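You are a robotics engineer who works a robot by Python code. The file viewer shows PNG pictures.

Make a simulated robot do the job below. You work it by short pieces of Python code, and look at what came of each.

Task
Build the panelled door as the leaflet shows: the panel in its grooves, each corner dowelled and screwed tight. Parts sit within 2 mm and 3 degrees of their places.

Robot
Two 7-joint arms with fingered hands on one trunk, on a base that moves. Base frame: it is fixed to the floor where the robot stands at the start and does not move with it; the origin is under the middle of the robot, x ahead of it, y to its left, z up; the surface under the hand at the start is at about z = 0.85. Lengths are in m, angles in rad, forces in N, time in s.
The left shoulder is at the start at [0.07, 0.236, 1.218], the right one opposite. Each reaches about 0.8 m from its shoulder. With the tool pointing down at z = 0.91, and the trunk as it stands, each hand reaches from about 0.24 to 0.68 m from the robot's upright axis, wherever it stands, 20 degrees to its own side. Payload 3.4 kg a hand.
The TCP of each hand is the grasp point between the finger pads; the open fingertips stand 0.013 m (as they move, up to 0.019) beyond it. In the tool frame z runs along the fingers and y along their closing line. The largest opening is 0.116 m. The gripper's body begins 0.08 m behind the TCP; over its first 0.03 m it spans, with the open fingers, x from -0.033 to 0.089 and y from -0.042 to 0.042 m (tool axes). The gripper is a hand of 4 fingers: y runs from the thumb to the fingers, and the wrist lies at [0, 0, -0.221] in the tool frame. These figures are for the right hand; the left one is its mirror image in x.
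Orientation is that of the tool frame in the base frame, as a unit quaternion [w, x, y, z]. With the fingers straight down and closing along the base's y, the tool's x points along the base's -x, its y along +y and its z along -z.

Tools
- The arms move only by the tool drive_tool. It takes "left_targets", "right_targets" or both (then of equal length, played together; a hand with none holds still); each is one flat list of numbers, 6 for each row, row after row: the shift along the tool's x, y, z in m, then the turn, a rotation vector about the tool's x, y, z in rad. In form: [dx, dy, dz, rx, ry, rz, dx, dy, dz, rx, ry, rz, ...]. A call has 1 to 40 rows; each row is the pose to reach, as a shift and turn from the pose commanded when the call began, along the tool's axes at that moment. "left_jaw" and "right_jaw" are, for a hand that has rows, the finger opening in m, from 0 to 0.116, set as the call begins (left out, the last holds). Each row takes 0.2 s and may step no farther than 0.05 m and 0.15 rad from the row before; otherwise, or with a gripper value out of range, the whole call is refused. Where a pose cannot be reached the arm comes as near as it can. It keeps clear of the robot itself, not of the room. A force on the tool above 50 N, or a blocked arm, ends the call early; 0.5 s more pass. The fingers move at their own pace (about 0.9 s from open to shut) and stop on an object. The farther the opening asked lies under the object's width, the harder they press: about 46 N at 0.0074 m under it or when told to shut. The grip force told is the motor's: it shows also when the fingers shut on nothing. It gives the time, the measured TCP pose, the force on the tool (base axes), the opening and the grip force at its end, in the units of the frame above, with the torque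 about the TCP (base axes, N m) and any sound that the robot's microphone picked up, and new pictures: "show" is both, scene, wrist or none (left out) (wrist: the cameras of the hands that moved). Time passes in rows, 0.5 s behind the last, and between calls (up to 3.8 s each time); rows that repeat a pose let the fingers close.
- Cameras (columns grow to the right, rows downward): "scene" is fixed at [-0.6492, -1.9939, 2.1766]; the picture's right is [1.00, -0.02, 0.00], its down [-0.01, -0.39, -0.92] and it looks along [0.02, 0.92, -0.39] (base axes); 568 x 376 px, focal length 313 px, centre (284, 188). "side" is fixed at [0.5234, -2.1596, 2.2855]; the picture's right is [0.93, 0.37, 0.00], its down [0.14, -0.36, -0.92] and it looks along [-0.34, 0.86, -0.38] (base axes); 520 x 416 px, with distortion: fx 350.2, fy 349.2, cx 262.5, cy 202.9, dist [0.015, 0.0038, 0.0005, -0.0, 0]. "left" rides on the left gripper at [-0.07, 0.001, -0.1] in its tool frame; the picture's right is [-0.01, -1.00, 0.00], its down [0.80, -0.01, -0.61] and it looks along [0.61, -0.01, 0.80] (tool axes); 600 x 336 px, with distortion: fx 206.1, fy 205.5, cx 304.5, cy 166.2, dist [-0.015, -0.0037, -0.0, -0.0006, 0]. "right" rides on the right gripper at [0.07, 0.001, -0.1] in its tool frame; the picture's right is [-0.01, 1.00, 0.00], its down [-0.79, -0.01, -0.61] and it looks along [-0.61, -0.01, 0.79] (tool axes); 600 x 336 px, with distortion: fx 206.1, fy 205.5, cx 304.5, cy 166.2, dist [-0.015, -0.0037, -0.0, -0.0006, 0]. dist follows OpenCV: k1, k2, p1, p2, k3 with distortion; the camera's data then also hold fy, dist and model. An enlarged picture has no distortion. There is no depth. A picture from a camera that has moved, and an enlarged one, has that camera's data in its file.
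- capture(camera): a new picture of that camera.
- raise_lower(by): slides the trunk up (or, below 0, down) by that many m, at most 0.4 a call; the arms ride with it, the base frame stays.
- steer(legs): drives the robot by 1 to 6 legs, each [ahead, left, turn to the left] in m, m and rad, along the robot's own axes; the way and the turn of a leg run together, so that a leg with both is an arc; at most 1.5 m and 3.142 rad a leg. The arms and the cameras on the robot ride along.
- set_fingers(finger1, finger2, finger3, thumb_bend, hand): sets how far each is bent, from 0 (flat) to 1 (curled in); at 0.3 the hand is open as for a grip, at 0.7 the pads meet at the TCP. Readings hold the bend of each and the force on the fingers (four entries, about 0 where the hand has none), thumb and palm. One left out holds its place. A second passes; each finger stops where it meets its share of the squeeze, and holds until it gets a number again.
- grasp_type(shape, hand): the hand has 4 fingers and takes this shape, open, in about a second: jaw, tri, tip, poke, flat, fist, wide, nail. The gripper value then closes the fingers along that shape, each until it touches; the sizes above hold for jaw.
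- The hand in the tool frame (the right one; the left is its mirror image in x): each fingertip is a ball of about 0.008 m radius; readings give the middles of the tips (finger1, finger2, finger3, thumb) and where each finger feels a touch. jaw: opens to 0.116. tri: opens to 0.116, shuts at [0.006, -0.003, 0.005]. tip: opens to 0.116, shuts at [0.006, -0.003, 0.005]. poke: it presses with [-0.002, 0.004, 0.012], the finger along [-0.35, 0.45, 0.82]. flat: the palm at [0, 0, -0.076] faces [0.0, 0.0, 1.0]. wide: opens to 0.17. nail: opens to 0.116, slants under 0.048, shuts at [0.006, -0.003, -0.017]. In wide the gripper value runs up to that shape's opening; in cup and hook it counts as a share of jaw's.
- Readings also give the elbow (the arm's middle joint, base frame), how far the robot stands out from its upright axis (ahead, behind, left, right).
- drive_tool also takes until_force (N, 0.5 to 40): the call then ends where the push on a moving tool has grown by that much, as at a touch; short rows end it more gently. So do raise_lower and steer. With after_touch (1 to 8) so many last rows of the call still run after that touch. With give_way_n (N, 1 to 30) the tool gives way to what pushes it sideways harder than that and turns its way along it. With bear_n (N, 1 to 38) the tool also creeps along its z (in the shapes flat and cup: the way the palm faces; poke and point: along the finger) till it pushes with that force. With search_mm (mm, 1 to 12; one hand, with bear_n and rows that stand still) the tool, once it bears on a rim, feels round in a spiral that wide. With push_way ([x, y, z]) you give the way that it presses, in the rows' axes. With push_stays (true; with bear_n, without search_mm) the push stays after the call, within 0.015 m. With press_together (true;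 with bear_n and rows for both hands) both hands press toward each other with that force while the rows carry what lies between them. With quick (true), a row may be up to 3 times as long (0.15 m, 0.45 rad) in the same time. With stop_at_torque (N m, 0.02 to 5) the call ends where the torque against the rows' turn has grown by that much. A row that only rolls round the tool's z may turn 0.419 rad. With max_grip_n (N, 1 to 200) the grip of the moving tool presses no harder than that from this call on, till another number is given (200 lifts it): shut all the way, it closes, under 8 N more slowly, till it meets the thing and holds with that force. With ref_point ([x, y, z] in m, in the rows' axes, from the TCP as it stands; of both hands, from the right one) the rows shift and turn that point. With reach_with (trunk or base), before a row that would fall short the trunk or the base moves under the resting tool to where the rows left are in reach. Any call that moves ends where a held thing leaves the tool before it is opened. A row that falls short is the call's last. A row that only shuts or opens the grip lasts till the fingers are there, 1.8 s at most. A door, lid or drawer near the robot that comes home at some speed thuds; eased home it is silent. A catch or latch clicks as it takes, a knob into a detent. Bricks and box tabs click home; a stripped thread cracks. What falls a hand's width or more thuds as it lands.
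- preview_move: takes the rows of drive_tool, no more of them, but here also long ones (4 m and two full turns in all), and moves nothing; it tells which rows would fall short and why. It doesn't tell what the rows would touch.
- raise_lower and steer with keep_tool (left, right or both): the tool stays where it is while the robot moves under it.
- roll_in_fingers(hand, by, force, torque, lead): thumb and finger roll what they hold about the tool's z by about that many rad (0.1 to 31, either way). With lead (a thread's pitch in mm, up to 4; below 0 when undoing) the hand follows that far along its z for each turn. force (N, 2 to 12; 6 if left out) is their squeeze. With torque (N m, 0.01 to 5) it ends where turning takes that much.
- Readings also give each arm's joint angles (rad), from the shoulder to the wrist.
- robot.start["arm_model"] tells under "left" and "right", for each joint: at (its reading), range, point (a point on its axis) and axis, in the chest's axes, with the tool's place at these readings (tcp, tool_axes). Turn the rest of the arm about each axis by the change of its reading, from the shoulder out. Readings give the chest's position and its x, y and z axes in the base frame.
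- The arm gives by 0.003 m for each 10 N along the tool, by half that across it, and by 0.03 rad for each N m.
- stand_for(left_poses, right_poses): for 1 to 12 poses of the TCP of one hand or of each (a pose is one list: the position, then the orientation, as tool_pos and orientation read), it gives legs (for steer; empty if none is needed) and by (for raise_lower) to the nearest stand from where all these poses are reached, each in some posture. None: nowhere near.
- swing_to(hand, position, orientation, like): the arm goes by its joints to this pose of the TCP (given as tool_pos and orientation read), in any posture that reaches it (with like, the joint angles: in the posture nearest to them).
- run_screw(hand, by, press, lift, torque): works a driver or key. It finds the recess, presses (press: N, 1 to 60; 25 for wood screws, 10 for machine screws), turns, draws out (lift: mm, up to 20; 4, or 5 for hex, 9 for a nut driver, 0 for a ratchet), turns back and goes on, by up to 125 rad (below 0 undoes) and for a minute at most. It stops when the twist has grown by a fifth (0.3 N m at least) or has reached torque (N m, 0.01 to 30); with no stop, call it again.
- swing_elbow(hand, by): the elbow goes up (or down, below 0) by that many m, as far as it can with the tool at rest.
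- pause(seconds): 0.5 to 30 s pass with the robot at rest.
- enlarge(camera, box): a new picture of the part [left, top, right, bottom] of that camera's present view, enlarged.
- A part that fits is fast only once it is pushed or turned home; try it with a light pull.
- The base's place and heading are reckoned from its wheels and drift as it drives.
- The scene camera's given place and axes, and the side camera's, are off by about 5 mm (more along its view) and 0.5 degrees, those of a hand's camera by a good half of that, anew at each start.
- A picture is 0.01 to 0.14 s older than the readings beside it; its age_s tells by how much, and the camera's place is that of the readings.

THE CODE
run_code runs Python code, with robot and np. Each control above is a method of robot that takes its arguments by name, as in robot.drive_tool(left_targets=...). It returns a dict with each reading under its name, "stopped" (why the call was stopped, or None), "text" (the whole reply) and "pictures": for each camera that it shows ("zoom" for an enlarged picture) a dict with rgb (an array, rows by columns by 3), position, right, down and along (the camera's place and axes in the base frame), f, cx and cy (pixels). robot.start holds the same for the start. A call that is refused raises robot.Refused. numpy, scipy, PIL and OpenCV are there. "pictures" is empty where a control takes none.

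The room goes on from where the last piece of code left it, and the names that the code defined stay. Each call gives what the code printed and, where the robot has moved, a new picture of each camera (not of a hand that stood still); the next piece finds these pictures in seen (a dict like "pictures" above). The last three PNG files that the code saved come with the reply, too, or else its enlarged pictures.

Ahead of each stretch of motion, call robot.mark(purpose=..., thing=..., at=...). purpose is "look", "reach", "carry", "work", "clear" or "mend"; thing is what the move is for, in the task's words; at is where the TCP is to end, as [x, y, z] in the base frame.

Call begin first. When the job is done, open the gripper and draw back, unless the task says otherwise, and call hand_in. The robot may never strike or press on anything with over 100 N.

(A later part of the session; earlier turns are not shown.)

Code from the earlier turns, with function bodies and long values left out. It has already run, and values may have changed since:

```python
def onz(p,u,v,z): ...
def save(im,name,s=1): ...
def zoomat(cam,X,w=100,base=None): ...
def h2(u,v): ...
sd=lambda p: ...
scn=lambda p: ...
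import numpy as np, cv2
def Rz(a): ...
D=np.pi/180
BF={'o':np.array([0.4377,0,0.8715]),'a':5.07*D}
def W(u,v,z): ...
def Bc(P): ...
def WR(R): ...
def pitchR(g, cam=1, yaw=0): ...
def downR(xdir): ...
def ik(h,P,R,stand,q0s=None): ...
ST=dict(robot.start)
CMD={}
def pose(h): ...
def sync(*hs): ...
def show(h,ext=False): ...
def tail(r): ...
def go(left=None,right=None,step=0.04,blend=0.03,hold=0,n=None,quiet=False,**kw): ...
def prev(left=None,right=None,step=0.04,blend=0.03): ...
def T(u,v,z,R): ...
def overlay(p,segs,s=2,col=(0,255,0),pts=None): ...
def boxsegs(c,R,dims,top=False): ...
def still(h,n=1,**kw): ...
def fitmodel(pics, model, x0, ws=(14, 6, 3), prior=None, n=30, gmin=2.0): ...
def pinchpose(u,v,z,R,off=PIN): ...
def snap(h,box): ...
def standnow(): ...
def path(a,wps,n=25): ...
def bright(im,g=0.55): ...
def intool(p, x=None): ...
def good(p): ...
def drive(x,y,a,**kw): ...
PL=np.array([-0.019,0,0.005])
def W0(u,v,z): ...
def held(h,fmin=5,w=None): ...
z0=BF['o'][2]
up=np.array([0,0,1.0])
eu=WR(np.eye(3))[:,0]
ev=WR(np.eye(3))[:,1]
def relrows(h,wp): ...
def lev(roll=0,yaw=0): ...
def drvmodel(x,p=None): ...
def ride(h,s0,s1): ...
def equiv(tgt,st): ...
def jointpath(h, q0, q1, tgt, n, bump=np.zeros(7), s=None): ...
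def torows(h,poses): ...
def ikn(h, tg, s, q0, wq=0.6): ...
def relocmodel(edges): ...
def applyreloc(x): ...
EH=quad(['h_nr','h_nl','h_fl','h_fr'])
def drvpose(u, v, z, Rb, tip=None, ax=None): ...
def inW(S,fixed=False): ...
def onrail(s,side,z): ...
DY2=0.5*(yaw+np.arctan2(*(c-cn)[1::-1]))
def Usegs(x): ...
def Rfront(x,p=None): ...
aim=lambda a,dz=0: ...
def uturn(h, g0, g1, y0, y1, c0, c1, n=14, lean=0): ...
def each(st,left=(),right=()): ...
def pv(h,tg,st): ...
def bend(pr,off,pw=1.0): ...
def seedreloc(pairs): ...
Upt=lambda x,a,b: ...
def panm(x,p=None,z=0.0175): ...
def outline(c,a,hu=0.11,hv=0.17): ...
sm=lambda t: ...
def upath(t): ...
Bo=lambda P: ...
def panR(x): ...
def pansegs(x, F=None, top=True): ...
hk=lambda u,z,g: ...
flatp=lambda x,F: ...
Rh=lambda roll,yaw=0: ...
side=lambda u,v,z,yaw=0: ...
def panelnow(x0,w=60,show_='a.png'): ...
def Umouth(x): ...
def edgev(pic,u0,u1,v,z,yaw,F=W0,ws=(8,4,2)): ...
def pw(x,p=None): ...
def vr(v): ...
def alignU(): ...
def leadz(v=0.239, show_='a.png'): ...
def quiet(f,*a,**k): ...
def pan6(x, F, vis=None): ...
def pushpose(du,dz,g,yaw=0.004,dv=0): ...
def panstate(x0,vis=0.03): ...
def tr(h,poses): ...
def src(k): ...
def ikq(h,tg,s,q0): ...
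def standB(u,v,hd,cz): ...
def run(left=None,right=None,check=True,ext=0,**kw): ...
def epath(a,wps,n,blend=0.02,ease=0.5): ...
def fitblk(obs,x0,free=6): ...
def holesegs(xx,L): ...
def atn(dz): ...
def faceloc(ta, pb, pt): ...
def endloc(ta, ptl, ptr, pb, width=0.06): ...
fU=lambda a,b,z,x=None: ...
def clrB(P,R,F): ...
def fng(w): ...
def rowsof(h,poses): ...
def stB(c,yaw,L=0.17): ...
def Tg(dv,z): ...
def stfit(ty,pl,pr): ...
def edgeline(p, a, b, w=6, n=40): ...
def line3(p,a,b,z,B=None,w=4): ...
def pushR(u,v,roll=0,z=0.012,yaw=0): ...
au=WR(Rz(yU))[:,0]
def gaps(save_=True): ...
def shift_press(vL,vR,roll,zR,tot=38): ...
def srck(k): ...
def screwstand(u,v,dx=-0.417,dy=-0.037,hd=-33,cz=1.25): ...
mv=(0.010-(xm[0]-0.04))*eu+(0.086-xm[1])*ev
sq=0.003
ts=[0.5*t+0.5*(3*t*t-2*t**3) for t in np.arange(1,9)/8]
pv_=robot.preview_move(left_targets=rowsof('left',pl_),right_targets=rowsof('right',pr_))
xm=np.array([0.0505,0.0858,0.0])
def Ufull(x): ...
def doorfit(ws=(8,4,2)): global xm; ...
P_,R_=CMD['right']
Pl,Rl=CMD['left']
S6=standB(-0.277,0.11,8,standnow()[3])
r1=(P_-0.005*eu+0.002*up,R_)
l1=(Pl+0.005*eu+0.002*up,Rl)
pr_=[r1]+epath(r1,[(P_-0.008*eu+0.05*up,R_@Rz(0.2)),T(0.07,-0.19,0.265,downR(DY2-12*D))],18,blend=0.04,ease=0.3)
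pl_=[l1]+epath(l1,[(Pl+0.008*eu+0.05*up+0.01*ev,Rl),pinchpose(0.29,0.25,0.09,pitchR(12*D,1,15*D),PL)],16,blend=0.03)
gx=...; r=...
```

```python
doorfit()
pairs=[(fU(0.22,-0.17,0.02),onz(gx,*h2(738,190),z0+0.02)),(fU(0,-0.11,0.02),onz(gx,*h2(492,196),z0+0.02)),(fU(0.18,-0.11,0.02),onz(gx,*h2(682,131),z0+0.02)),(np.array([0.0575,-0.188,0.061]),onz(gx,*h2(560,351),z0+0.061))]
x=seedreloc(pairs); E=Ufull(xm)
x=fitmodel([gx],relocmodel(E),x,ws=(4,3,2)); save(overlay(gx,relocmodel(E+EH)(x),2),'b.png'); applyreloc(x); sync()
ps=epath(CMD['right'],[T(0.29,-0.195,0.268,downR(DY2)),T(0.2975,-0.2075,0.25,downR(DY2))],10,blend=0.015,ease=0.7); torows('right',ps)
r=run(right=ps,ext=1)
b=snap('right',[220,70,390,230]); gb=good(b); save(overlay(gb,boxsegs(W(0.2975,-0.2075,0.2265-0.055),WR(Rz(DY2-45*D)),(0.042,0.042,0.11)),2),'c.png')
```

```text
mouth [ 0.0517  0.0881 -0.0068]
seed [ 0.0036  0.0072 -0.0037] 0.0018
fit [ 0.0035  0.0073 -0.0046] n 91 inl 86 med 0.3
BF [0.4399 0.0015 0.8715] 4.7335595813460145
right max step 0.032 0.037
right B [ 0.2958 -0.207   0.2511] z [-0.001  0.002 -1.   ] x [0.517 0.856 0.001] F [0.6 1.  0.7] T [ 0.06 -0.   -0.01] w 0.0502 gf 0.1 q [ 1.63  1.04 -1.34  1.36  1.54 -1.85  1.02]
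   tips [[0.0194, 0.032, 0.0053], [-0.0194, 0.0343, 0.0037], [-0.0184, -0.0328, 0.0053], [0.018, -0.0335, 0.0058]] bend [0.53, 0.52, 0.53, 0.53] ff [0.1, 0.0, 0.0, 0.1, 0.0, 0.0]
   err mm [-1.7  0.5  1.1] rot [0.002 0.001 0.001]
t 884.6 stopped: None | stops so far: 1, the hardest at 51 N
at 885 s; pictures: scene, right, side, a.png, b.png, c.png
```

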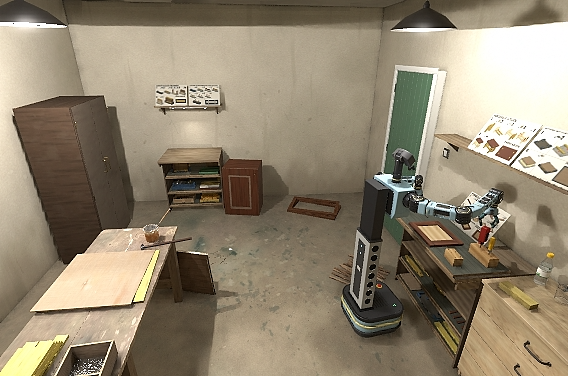

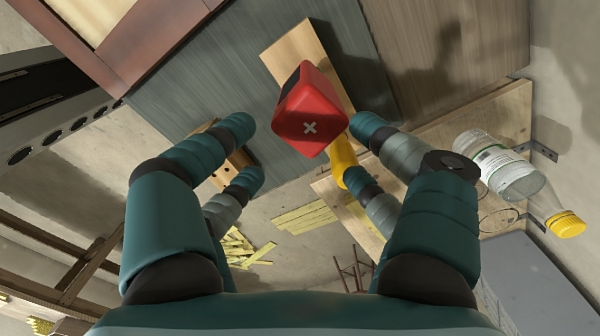

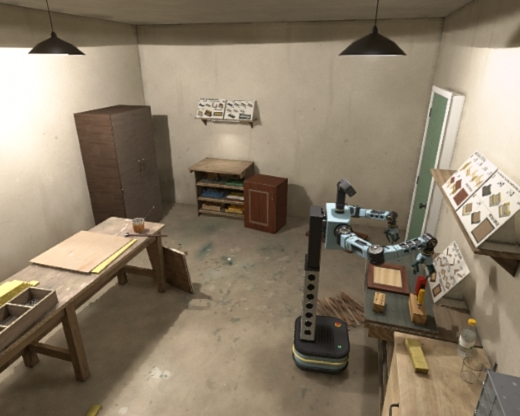

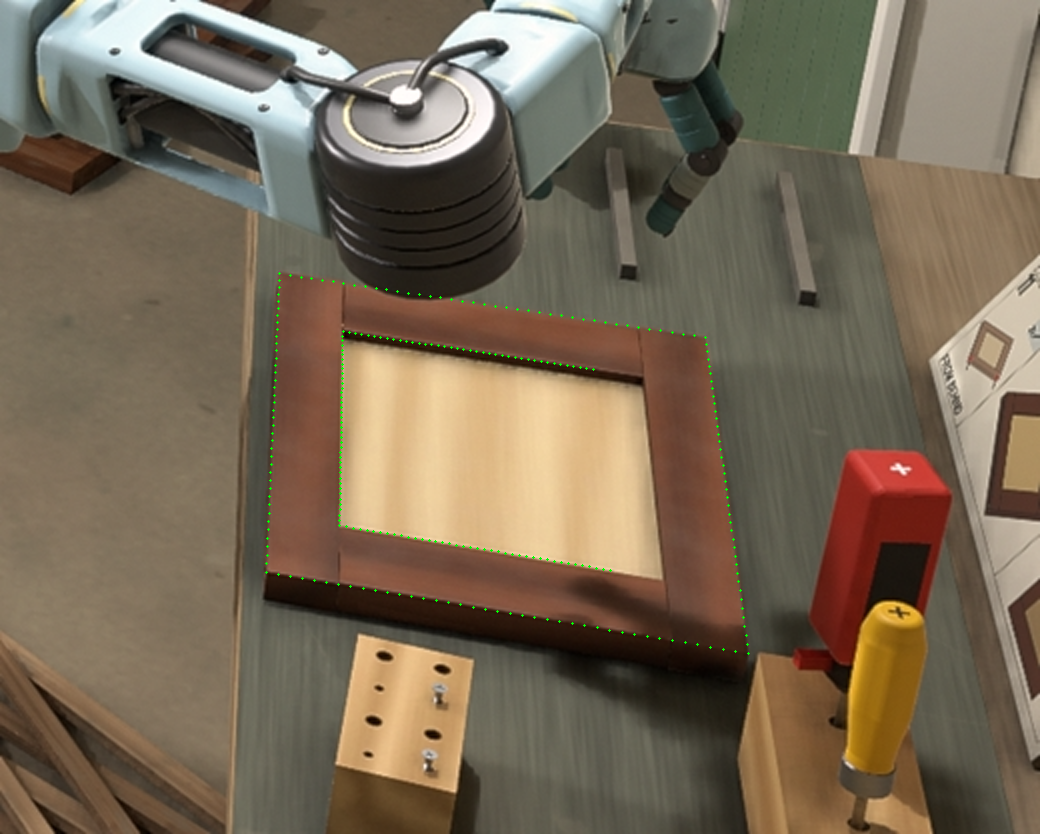

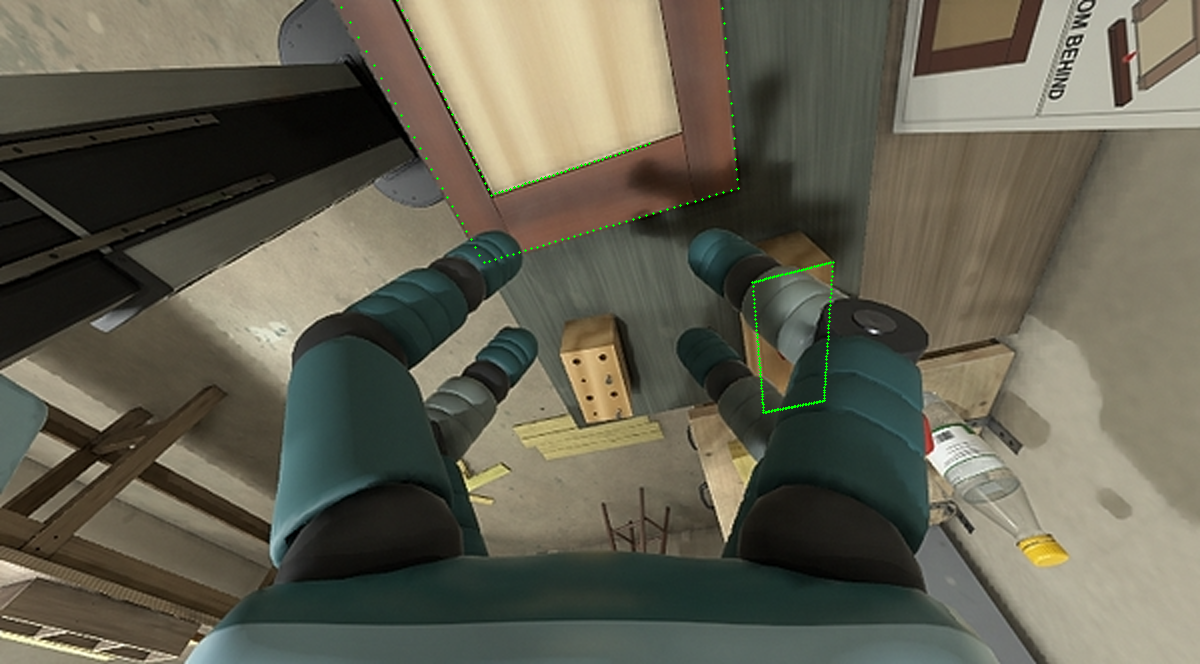

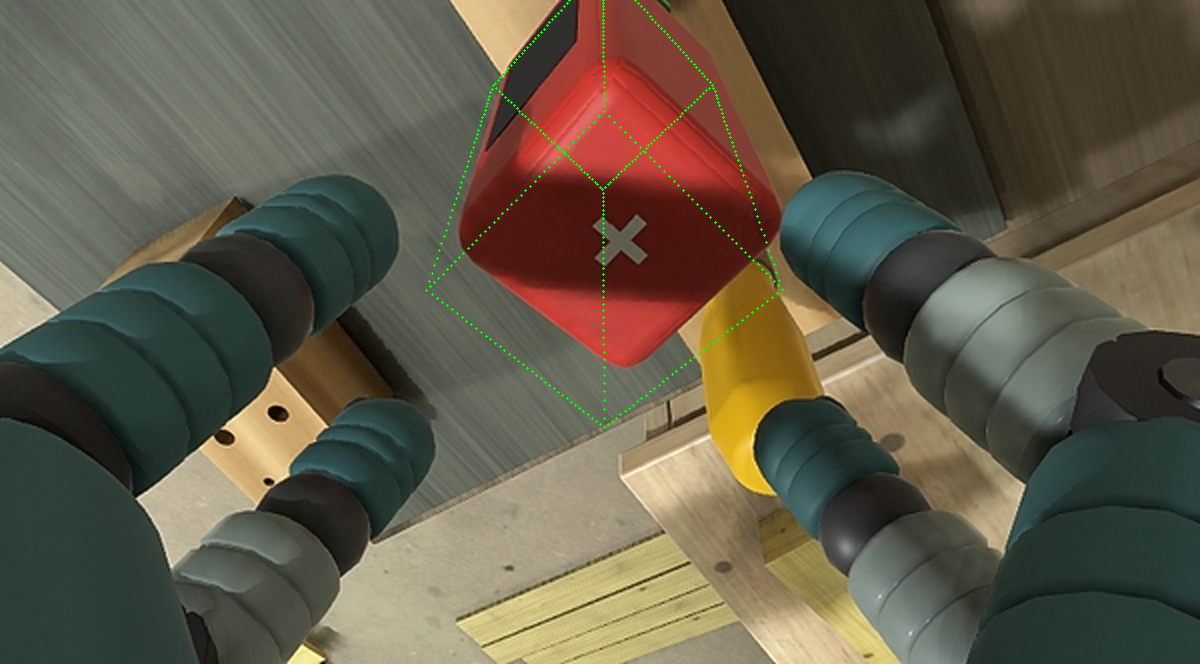

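```python
c=Bc(onz(gb,*h2(621,240),z0+0.2265)); cl=Bc(onz(gb,*h2(460,234),z0+0.222)); cr=Bc(onz(gb,*h2(781,222),z0+0.222)); cn=Bc(onz(gb,*h2(626,367),z0+0.224)); dd=cr-cl
yaw=np.arctan2(dd[1],dd[0])+np.pi/2; print(c,cl,cr,np.linalg.norm(dd),np.degrees(yaw),np.degrees(np.arctan2(*(c-cn)[1::-1])))
Vx=snap('right',[0,0,600,336]); gx=good(Vx); x=fitmodel([gx],relocmodel(Ufull(xm)+EH),np.zeros(3),ws=(6,3,2)); save(overlay(gx,relocmodel(Ufull(xm)+EH)(x),2),'a.png')
zs=sd(zoomat('side',W0(0.298,-0.21,0.16),40)); zc=scn(zoomat('scene',W0(0.298,-0.21,0.16),44))
save(overlay(zs,[(W0(0.2975,-0.2072,0.07),W0(0.2975,-0.2072,0.2265))],2),'b.png'); save(overlay(zc,[(W0(0.2975,-0.2072,0.07),W0(0.2975,-0.2072,0.2265))],2),'c.png')
```

```text
[ 0.3045 -0.2012  0.2265] [ 0.2812 -0.1883  0.222 ] [ 0.3275 -0.214   0.222 ] 0.05295266913614329 60.97160582504938 61.59812494644088
fit [0.0011 0.0004 0.0155] n 165 inl 158 med 0.21
at 885 s; pictures: a.png, b.png, c.png
```

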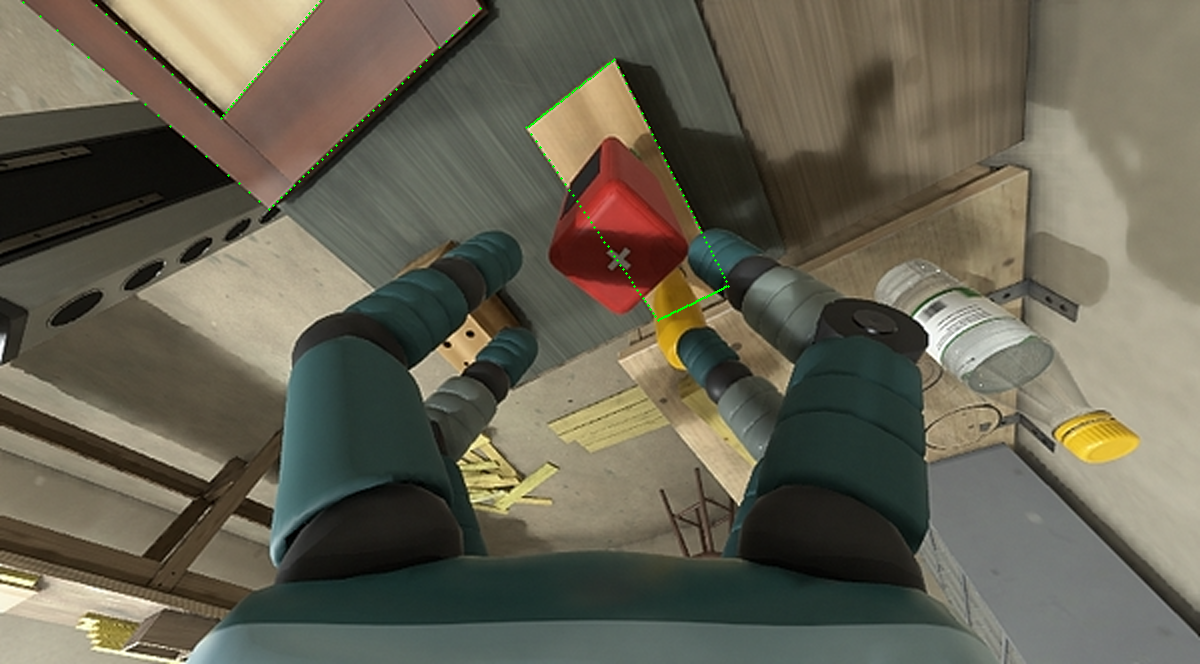

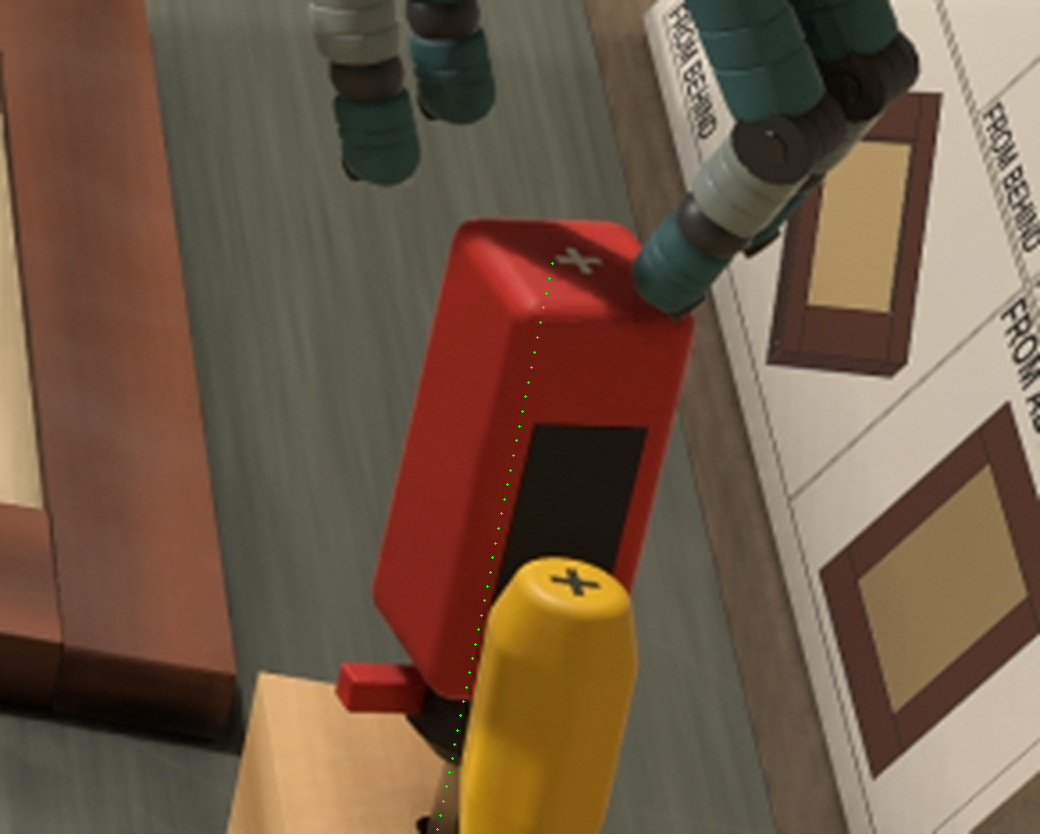

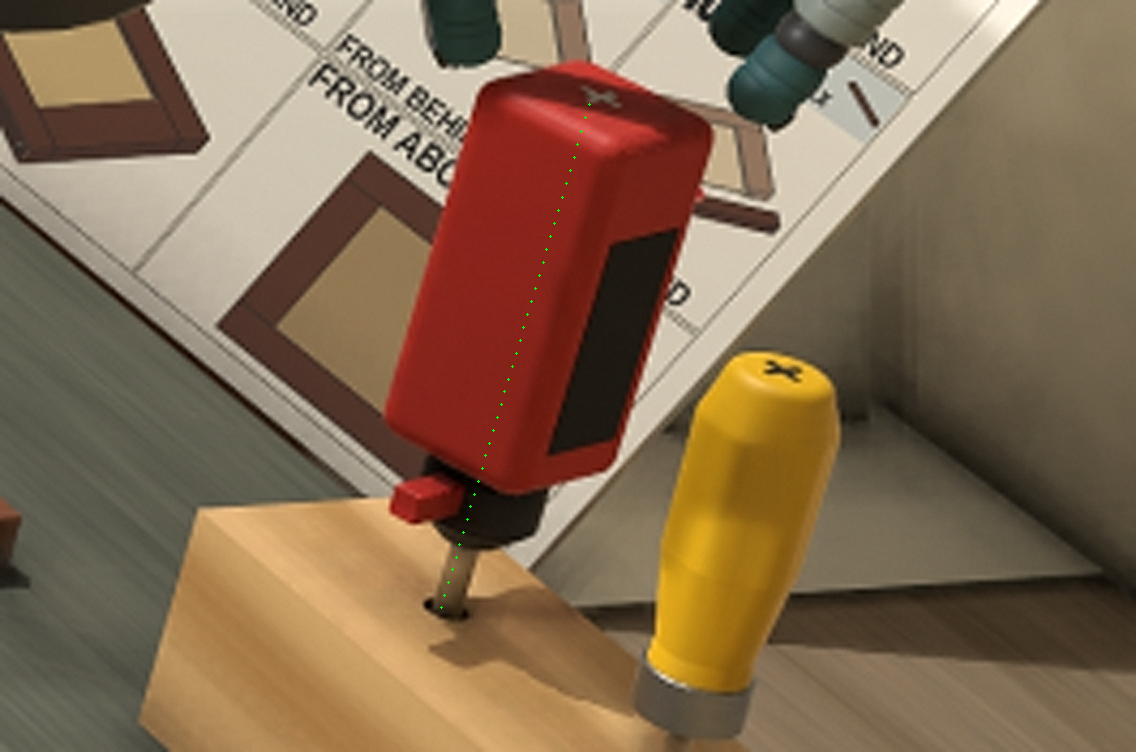

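```python
import inspect
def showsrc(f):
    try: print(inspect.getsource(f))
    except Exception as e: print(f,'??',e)
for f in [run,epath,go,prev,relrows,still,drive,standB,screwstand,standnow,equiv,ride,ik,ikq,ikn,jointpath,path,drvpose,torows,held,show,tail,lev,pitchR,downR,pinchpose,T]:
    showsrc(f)
```

```text
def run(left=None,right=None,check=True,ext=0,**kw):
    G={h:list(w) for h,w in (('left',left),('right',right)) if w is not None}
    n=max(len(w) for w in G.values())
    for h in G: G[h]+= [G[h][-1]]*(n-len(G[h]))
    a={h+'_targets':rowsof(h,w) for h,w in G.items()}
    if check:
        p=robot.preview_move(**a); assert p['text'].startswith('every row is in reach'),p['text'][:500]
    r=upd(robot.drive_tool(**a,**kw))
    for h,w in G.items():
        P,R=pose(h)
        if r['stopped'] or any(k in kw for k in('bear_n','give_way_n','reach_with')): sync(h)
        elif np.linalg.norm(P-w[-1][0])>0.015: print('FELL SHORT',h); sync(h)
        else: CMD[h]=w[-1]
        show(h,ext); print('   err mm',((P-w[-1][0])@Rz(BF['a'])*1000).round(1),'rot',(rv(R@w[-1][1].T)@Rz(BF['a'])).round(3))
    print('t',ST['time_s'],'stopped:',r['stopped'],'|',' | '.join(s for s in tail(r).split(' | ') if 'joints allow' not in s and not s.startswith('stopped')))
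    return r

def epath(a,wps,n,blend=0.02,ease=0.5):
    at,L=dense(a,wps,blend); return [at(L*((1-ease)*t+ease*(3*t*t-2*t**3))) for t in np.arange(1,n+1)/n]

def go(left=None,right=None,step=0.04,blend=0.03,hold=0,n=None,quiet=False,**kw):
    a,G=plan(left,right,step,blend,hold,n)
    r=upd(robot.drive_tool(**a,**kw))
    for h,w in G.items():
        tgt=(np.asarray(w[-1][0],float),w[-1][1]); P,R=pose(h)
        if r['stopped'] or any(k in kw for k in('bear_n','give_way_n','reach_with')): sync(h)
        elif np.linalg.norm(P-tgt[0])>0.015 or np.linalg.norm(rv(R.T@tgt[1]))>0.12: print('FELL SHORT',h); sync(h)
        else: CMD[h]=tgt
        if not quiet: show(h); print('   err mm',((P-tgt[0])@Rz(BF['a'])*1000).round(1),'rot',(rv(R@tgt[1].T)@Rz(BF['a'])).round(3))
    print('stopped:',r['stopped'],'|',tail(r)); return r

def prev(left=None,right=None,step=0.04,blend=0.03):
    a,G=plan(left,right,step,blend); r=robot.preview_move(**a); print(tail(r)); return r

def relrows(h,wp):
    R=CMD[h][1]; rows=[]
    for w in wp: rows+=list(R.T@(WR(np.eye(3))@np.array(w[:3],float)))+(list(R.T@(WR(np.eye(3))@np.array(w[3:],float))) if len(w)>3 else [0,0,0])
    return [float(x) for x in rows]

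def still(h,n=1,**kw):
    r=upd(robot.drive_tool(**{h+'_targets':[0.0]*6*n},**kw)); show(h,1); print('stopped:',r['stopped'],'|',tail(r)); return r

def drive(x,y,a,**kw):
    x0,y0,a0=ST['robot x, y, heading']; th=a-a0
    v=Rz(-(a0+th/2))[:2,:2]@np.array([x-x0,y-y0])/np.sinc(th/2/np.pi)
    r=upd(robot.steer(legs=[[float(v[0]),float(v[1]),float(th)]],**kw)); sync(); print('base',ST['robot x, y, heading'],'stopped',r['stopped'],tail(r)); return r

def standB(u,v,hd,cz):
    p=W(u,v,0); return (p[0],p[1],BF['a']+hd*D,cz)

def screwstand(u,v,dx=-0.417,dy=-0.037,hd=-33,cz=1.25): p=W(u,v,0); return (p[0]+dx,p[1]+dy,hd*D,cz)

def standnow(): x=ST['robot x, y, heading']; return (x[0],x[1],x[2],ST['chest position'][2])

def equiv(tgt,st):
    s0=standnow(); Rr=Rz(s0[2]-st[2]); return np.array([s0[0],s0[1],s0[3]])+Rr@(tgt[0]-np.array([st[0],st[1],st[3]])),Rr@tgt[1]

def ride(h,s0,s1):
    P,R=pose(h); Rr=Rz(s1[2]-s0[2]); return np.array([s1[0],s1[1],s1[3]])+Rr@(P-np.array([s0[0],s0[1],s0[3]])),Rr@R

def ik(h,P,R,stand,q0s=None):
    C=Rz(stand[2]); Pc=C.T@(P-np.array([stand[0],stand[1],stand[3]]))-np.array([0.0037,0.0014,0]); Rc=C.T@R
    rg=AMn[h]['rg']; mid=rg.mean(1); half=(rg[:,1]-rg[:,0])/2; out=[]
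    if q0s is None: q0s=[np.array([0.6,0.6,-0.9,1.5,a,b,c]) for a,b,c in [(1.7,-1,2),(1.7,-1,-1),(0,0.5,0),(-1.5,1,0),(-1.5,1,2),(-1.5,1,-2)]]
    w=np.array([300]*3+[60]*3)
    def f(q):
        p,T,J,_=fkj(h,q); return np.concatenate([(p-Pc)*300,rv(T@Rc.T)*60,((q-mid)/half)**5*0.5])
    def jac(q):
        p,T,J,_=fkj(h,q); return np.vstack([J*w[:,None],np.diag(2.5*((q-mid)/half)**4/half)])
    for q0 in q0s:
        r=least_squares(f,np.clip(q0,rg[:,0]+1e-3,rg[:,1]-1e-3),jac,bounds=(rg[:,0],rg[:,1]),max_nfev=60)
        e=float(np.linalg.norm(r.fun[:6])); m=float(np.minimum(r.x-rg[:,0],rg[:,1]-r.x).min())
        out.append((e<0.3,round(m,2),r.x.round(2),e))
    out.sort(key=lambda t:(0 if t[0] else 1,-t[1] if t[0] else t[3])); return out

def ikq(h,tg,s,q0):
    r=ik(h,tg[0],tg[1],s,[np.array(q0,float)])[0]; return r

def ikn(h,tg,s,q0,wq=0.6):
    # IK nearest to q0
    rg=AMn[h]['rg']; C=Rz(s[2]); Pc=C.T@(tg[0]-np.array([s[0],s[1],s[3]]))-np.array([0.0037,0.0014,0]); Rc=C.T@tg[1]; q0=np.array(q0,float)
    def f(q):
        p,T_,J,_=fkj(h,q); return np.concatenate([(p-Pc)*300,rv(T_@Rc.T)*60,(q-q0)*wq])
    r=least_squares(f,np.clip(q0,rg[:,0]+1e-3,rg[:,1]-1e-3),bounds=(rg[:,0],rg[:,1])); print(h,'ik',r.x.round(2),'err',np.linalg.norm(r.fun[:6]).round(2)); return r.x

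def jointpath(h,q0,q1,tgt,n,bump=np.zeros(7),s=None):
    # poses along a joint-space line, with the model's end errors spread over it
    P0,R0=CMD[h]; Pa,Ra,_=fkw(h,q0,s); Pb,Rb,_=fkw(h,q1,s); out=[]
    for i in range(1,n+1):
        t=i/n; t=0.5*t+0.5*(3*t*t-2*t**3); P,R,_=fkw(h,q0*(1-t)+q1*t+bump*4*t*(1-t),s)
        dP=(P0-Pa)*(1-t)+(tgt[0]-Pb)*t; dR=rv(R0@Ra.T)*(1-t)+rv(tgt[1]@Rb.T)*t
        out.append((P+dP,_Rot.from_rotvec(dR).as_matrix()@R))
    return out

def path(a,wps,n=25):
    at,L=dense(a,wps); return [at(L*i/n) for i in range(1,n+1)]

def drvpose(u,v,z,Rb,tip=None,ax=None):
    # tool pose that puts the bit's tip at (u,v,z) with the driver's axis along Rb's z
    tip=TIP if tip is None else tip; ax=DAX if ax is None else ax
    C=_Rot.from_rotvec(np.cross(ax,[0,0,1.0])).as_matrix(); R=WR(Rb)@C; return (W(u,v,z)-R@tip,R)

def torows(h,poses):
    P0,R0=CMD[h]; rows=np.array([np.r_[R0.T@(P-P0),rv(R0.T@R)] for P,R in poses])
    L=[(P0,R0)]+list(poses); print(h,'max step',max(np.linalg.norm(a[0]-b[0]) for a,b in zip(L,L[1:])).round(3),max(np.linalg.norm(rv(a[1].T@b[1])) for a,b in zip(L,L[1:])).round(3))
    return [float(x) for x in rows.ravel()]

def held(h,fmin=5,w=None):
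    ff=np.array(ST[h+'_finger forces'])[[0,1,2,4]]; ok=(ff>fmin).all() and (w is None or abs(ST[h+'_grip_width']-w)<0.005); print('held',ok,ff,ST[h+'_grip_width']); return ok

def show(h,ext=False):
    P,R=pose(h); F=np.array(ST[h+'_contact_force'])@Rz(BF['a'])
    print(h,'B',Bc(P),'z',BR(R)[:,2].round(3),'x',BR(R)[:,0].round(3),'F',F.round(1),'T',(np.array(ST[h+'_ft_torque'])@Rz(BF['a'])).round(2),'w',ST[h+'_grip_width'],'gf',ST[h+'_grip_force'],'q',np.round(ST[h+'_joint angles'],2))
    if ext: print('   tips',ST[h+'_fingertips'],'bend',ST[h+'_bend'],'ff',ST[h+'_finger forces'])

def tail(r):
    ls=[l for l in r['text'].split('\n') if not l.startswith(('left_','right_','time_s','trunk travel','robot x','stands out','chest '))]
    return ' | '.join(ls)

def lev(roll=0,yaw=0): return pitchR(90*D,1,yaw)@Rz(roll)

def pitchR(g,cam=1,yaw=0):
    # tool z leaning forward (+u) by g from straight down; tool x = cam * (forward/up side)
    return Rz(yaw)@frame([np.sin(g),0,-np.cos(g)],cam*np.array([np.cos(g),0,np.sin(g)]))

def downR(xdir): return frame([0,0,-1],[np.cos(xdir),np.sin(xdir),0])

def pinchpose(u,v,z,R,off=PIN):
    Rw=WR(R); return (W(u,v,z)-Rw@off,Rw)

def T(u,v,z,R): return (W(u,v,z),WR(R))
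at 885 s; pictures: none, as the robot has not moved
```

```python
sync(); show('right',1); show('left')
b=snap('right',[220,60,390,230]); gb=good(b)
save(overlay(gb,boxsegs(W(c[0],c[1],0.2265-0.055),WR(Rz((61.2-45)*D)),(0.042,0.042,0.11)),2,pts=[W(*c)]),'a.png')
zs=sd(zoomat('side',W0(0.18,0.0,0.03),130)); save(zs,'b.png',2)
save(robot.capture(camera='scene')['pictures']['scene'],'c.png',2)
```

```text
right B [ 0.2958 -0.207   0.2511] z [-0.001  0.002 -1.   ] x [0.517 0.856 0.001] F [0.6 1.  0.7] T [ 0.06 -0.   -0.01] w 0.0502 gf 0.1 q [ 1.63  1.04 -1.34  1.36  1.54 -1.85  1.02]
   tips [[0.0194, 0.032, 0.0053], [-0.0194, 0.0343, 0.0037], [-0.0184, -0.0328, 0.0053], [0.018, -0.0335, 0.0058]] bend [0.53, 0.52, 0.53, 0.53] ff [0.1, 0.0, 0.0, 0.1, 0.0, 0.0]
left B [0.173  0.4796 0.0982] z [ 0.152  0.134 -0.979] x [0.734 0.648 0.203] F [-0.1  0.4 -0.7] T [-0.01 -0.02  0.  ] w 0.0132 gf 0.0 q [ 0.83  0.92 -0.81  1.79  0.98 -1.7  -0.38]
at 885 s; pictures: a.png, b.png, c.png
```

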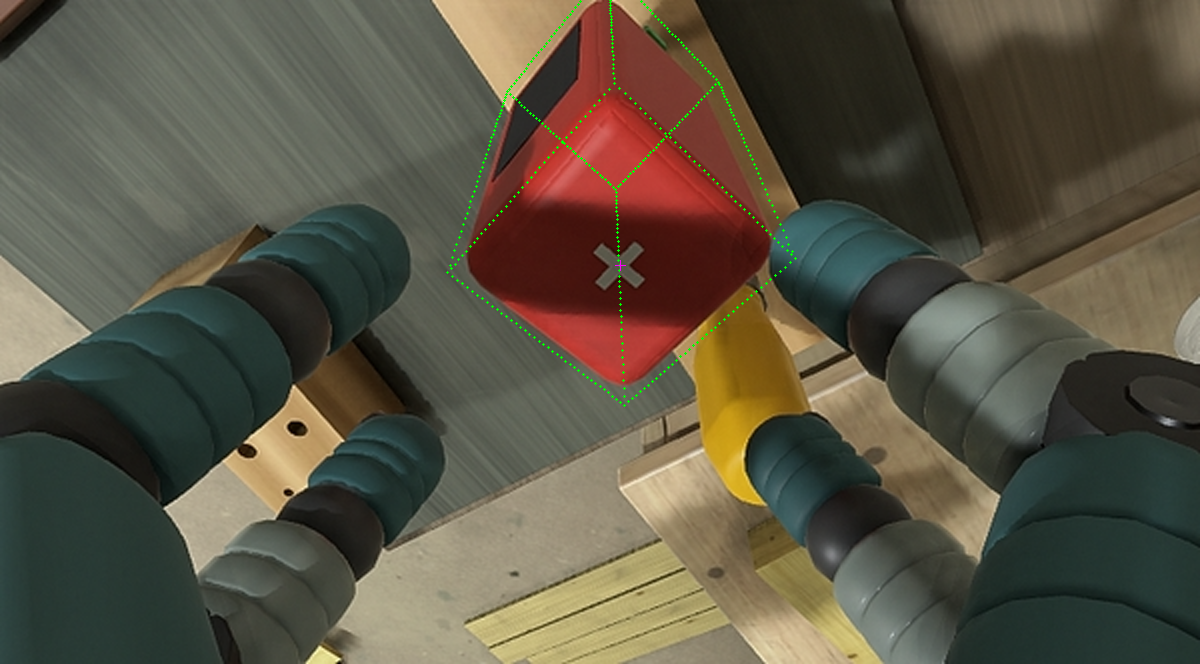

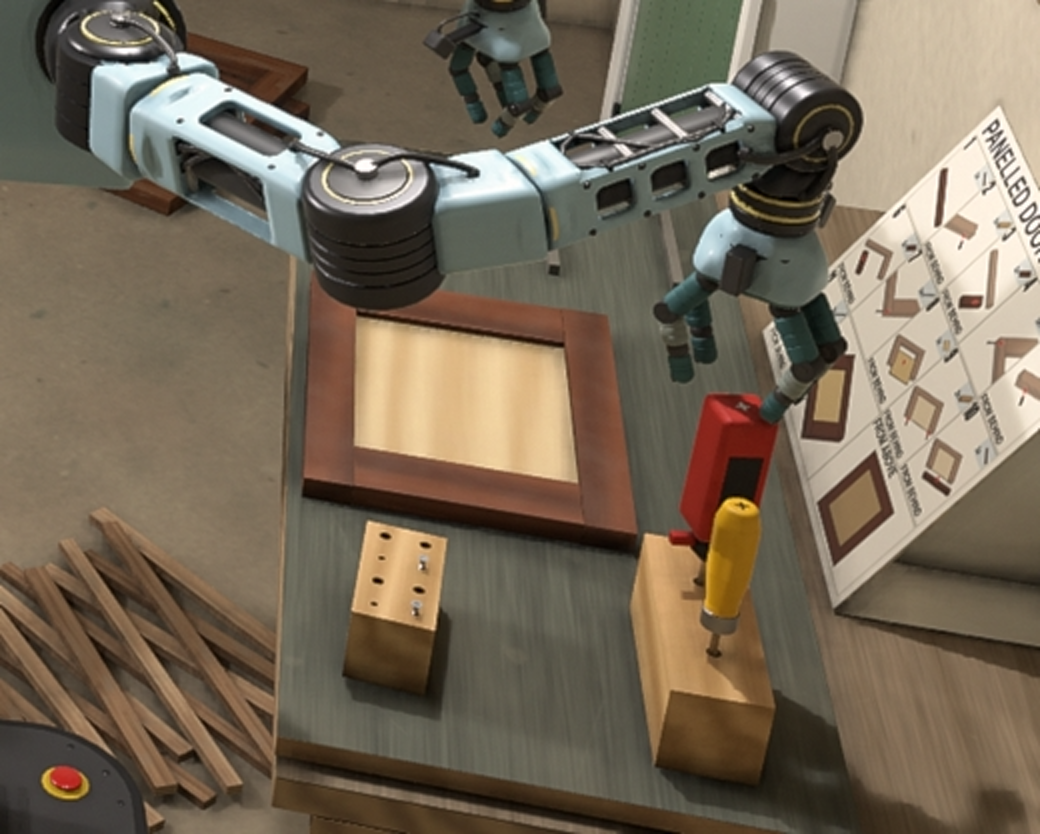

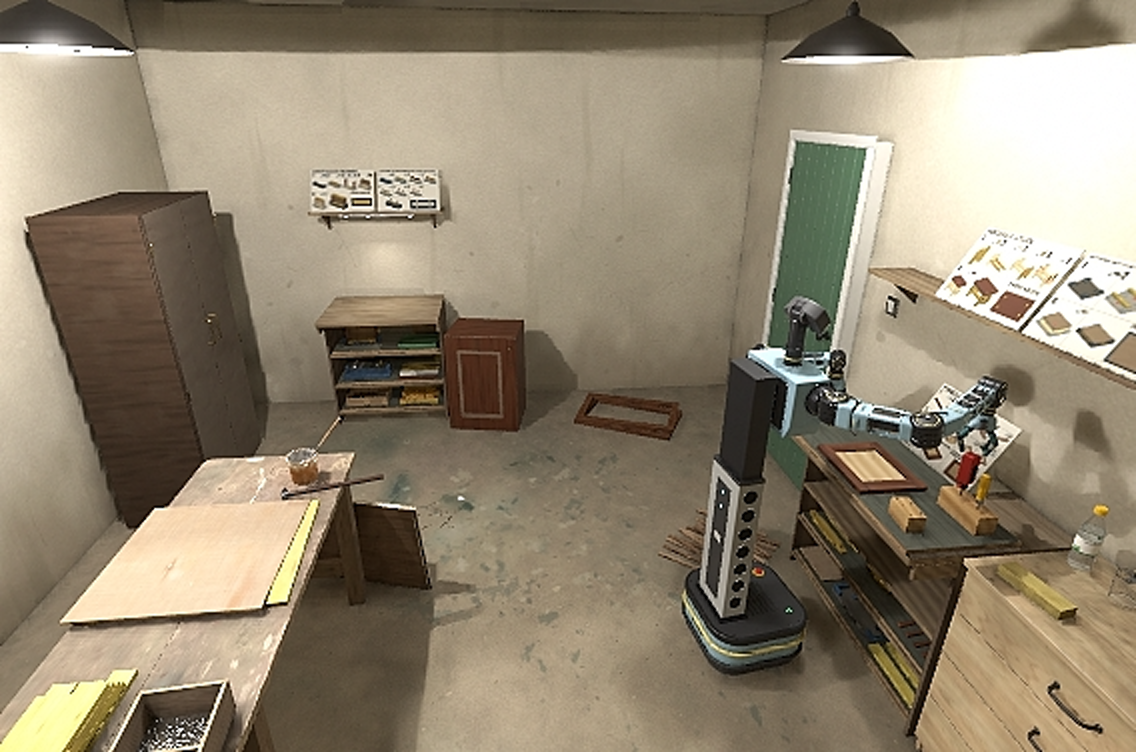

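```python
hole=np.array([0.2987,-0.2053]); DY2=61*D
cmid=0.62*c[:2]+0.38*hole
robot.mark(purpose='reach',thing='electric driver',at=list(W(cmid[0],cmid[1],0.143)))
F0=np.array(ST['right_contact_force'])
r=go(right=[T(c[0],c[1],0.228,downR(DY2)),T(*(0.8*c[:2]+0.2*hole),0.166,downR(DY2))],step=0.02,blend=0.005); print(ST['right_finger forces'])
assert np.linalg.norm(np.array(ST['right_contact_force']))<3.5
r=go(right=[T(cmid[0],cmid[1],0.14,downR(DY2))],step=0.004,until_force=4); show('right',1)
print(Bc(pose('right')[0]))
assert Bc(pose('right')[0])[2]<0.15
r=still('right',4,right_jaw=0.0,max_grip_n=200); held('right',15)
b=snap('right',[240,60,370,170]); gb=good(b); save(bright(gb,0.8),'a.png',2)
zs=sd(zoomat('side',W0(0.298,-0.21,0.15),60)); save(zs,'b.png',2)
```

```text
right B [ 0.3039 -0.2022  0.1654] z [-0.004 -0.    -1.   ] x [ 0.488  0.873 -0.002] F [ 0.6  0.1 -0.3] T [-0.03 -0.02 -0.03] w 0.0502 gf 0.0 q [ 1.46  1.04 -1.36  1.37  1.5  -1.66  0.99]
   err mm [ 0.6 -0.2 -0.6] rot [-0.     0.004 -0.004]
stopped: None | right joints allow a turn about the tool's z of: [1.92, -3.84] | stops so far: 1, the hardest at 51 N
[0.1, 0.1, 0.1, 0.0, 0.0, 0.0]
right B [ 0.3019 -0.2036  0.1447] z [-0.     0.004 -1.   ] x [0.488 0.873 0.004] F [-1.6 -1.   1.6] T [ 0.08 -0.07  0.04] w 0.0502 gf 0.0 q [ 1.42  1.05 -1.39  1.37  1.49 -1.6   0.98]
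   err mm [-0.4 -0.8  4.7] rot [ 0.004  0.    -0.004]
stopped: stopped in row 9 (right hand): the force on the tool changed by as much as was asked; the commanded pose now lies on the row's line, as far along as the tool got | right joints allow a turn about the tool's z of: [1.92, -3.84] | stops so far: 1, the hardest at 51 N | stopped in row 9 (right hand): the force on the tool changed by as much as was asked; the commanded pose now lies on the row's line, as far along as the tool got
right B [ 0.3019 -0.2036  0.1447] z [-0.     0.004 -1.   ] x [0.488 0.873 0.004] F [-1.6 -1.   1.6] T [ 0.08 -0.07  0.04] w 0.0502 gf 0.0 q [ 1.42  1.05 -1.39  1.37  1.49 -1.6   0.98]
   tips [[0.0194, 0.032, 0.0053], [-0.0194, 0.0343, 0.0037], [-0.0184, -0.0328, 0.0053], [0.018, -0.0335, 0.0058]] bend [0.53, 0.52, 0.53, 0.53] ff [0.1, 0.0, 1.2, 0.0, 0.0, 1.7]
[ 0.3019 -0.2036  0.1447]
right B [ 0.3034 -0.2021  0.1437] z [-0.002 -0.005 -1.   ] x [ 0.486  0.874 -0.006] F [ 0.8 -1.2 -0.3] T [-0.07 -0.   -0.02] w 0.0222 gf 32.0 q [ 1.42  1.04 -1.4   1.37  1.48 -1.61  0.99]
   tips [[0.0197, 0.0094, 0.0038], [-0.0189, 0.0209, 0.0039], [-0.0187, -0.025, 0.0035], [0.0189, -0.0137, 0.0038]] bend [0.69, 0.61, 0.59, 0.64] ff [31.0, 32.7, 25.6, 0.0, 28.0, 6.3]
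stopped: None | right joints allow a turn about the tool's z of: [1.92, -3.84] | stops so far: 1, the hardest at 51 N
held True [31.  32.7 25.6 28. ] 0.0222
at 891 s; pictures: scene, right, side, a.png, b.png
```

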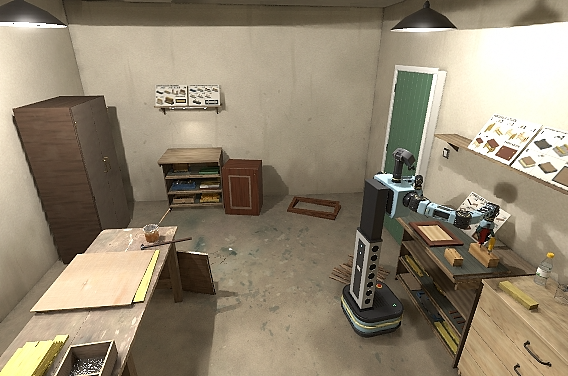

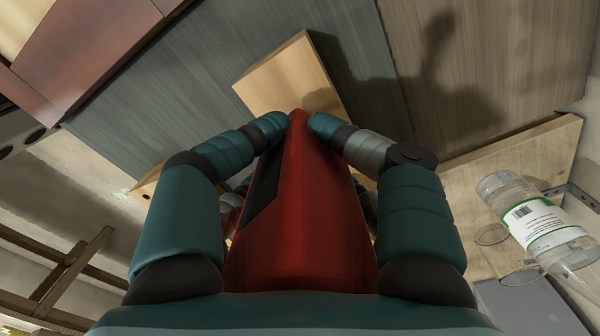

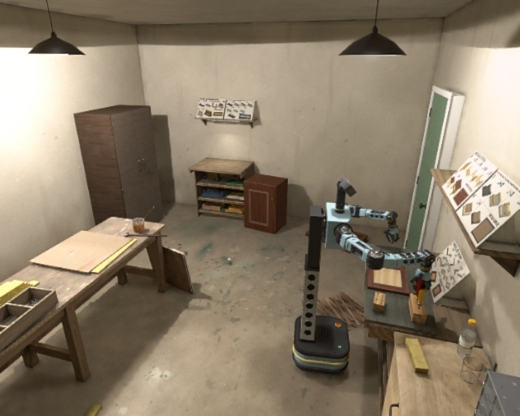

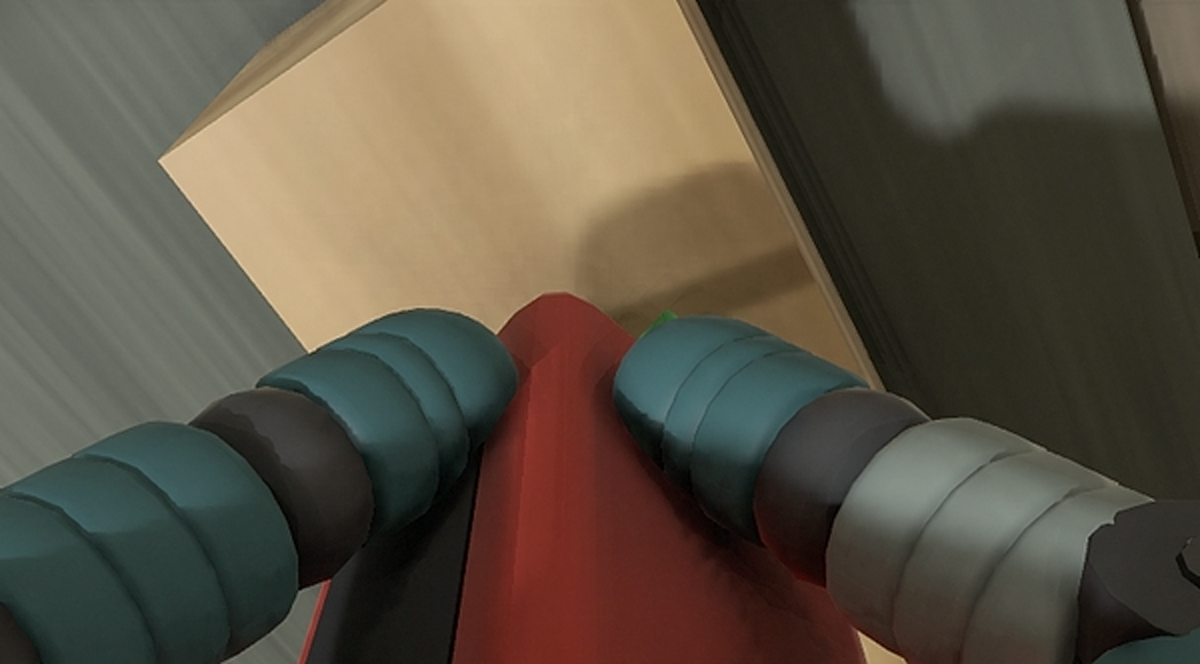

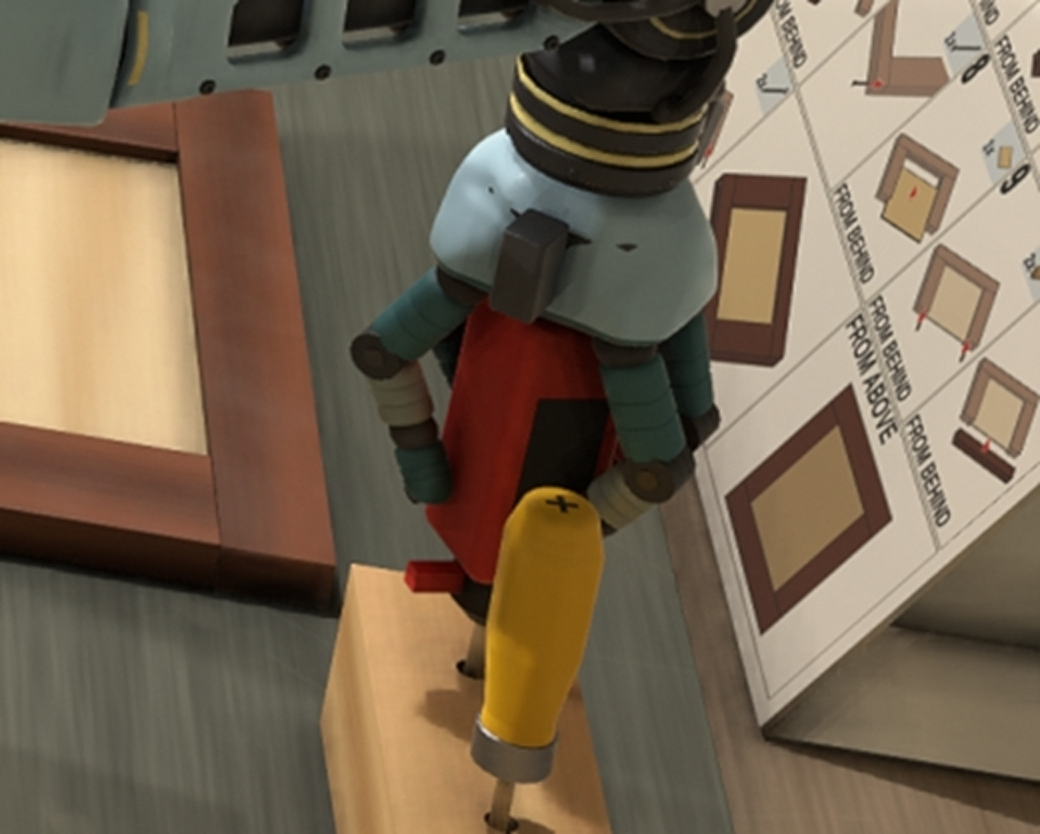

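```python
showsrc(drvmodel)
full=snap('right',[200,60,410,300]); pt=intool(full)
save(overlay(bright(pt,0.7) if isinstance(bright(pt,0.7),dict) else dict(pt,rgb=bright(pt,0.7)),drvmodel([0,0,0,0,0]),2),'a.png')
zc=scn(zoomat('scene',W0(0.298,-0.21,0.14),50)); save(zc,'c.png',2)
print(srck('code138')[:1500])
```

```text
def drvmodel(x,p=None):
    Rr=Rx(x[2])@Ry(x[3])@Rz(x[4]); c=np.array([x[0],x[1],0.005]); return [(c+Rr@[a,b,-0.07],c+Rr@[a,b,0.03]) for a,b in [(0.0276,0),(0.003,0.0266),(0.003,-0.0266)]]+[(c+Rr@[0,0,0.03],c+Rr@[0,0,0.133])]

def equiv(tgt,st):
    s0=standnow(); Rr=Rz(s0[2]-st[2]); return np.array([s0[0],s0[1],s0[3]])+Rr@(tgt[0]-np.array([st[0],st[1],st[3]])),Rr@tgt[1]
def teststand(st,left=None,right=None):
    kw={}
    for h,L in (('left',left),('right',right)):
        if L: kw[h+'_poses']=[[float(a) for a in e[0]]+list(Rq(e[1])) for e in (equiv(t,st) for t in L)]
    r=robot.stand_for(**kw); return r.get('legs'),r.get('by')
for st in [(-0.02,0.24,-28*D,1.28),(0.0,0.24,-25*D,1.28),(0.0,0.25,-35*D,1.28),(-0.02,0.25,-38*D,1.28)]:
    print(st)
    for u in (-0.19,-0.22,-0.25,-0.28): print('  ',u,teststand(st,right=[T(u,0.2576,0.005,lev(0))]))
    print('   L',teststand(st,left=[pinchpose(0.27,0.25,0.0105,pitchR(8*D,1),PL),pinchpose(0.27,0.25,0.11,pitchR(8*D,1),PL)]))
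at 891 s; pictures: a.png, c.png
```

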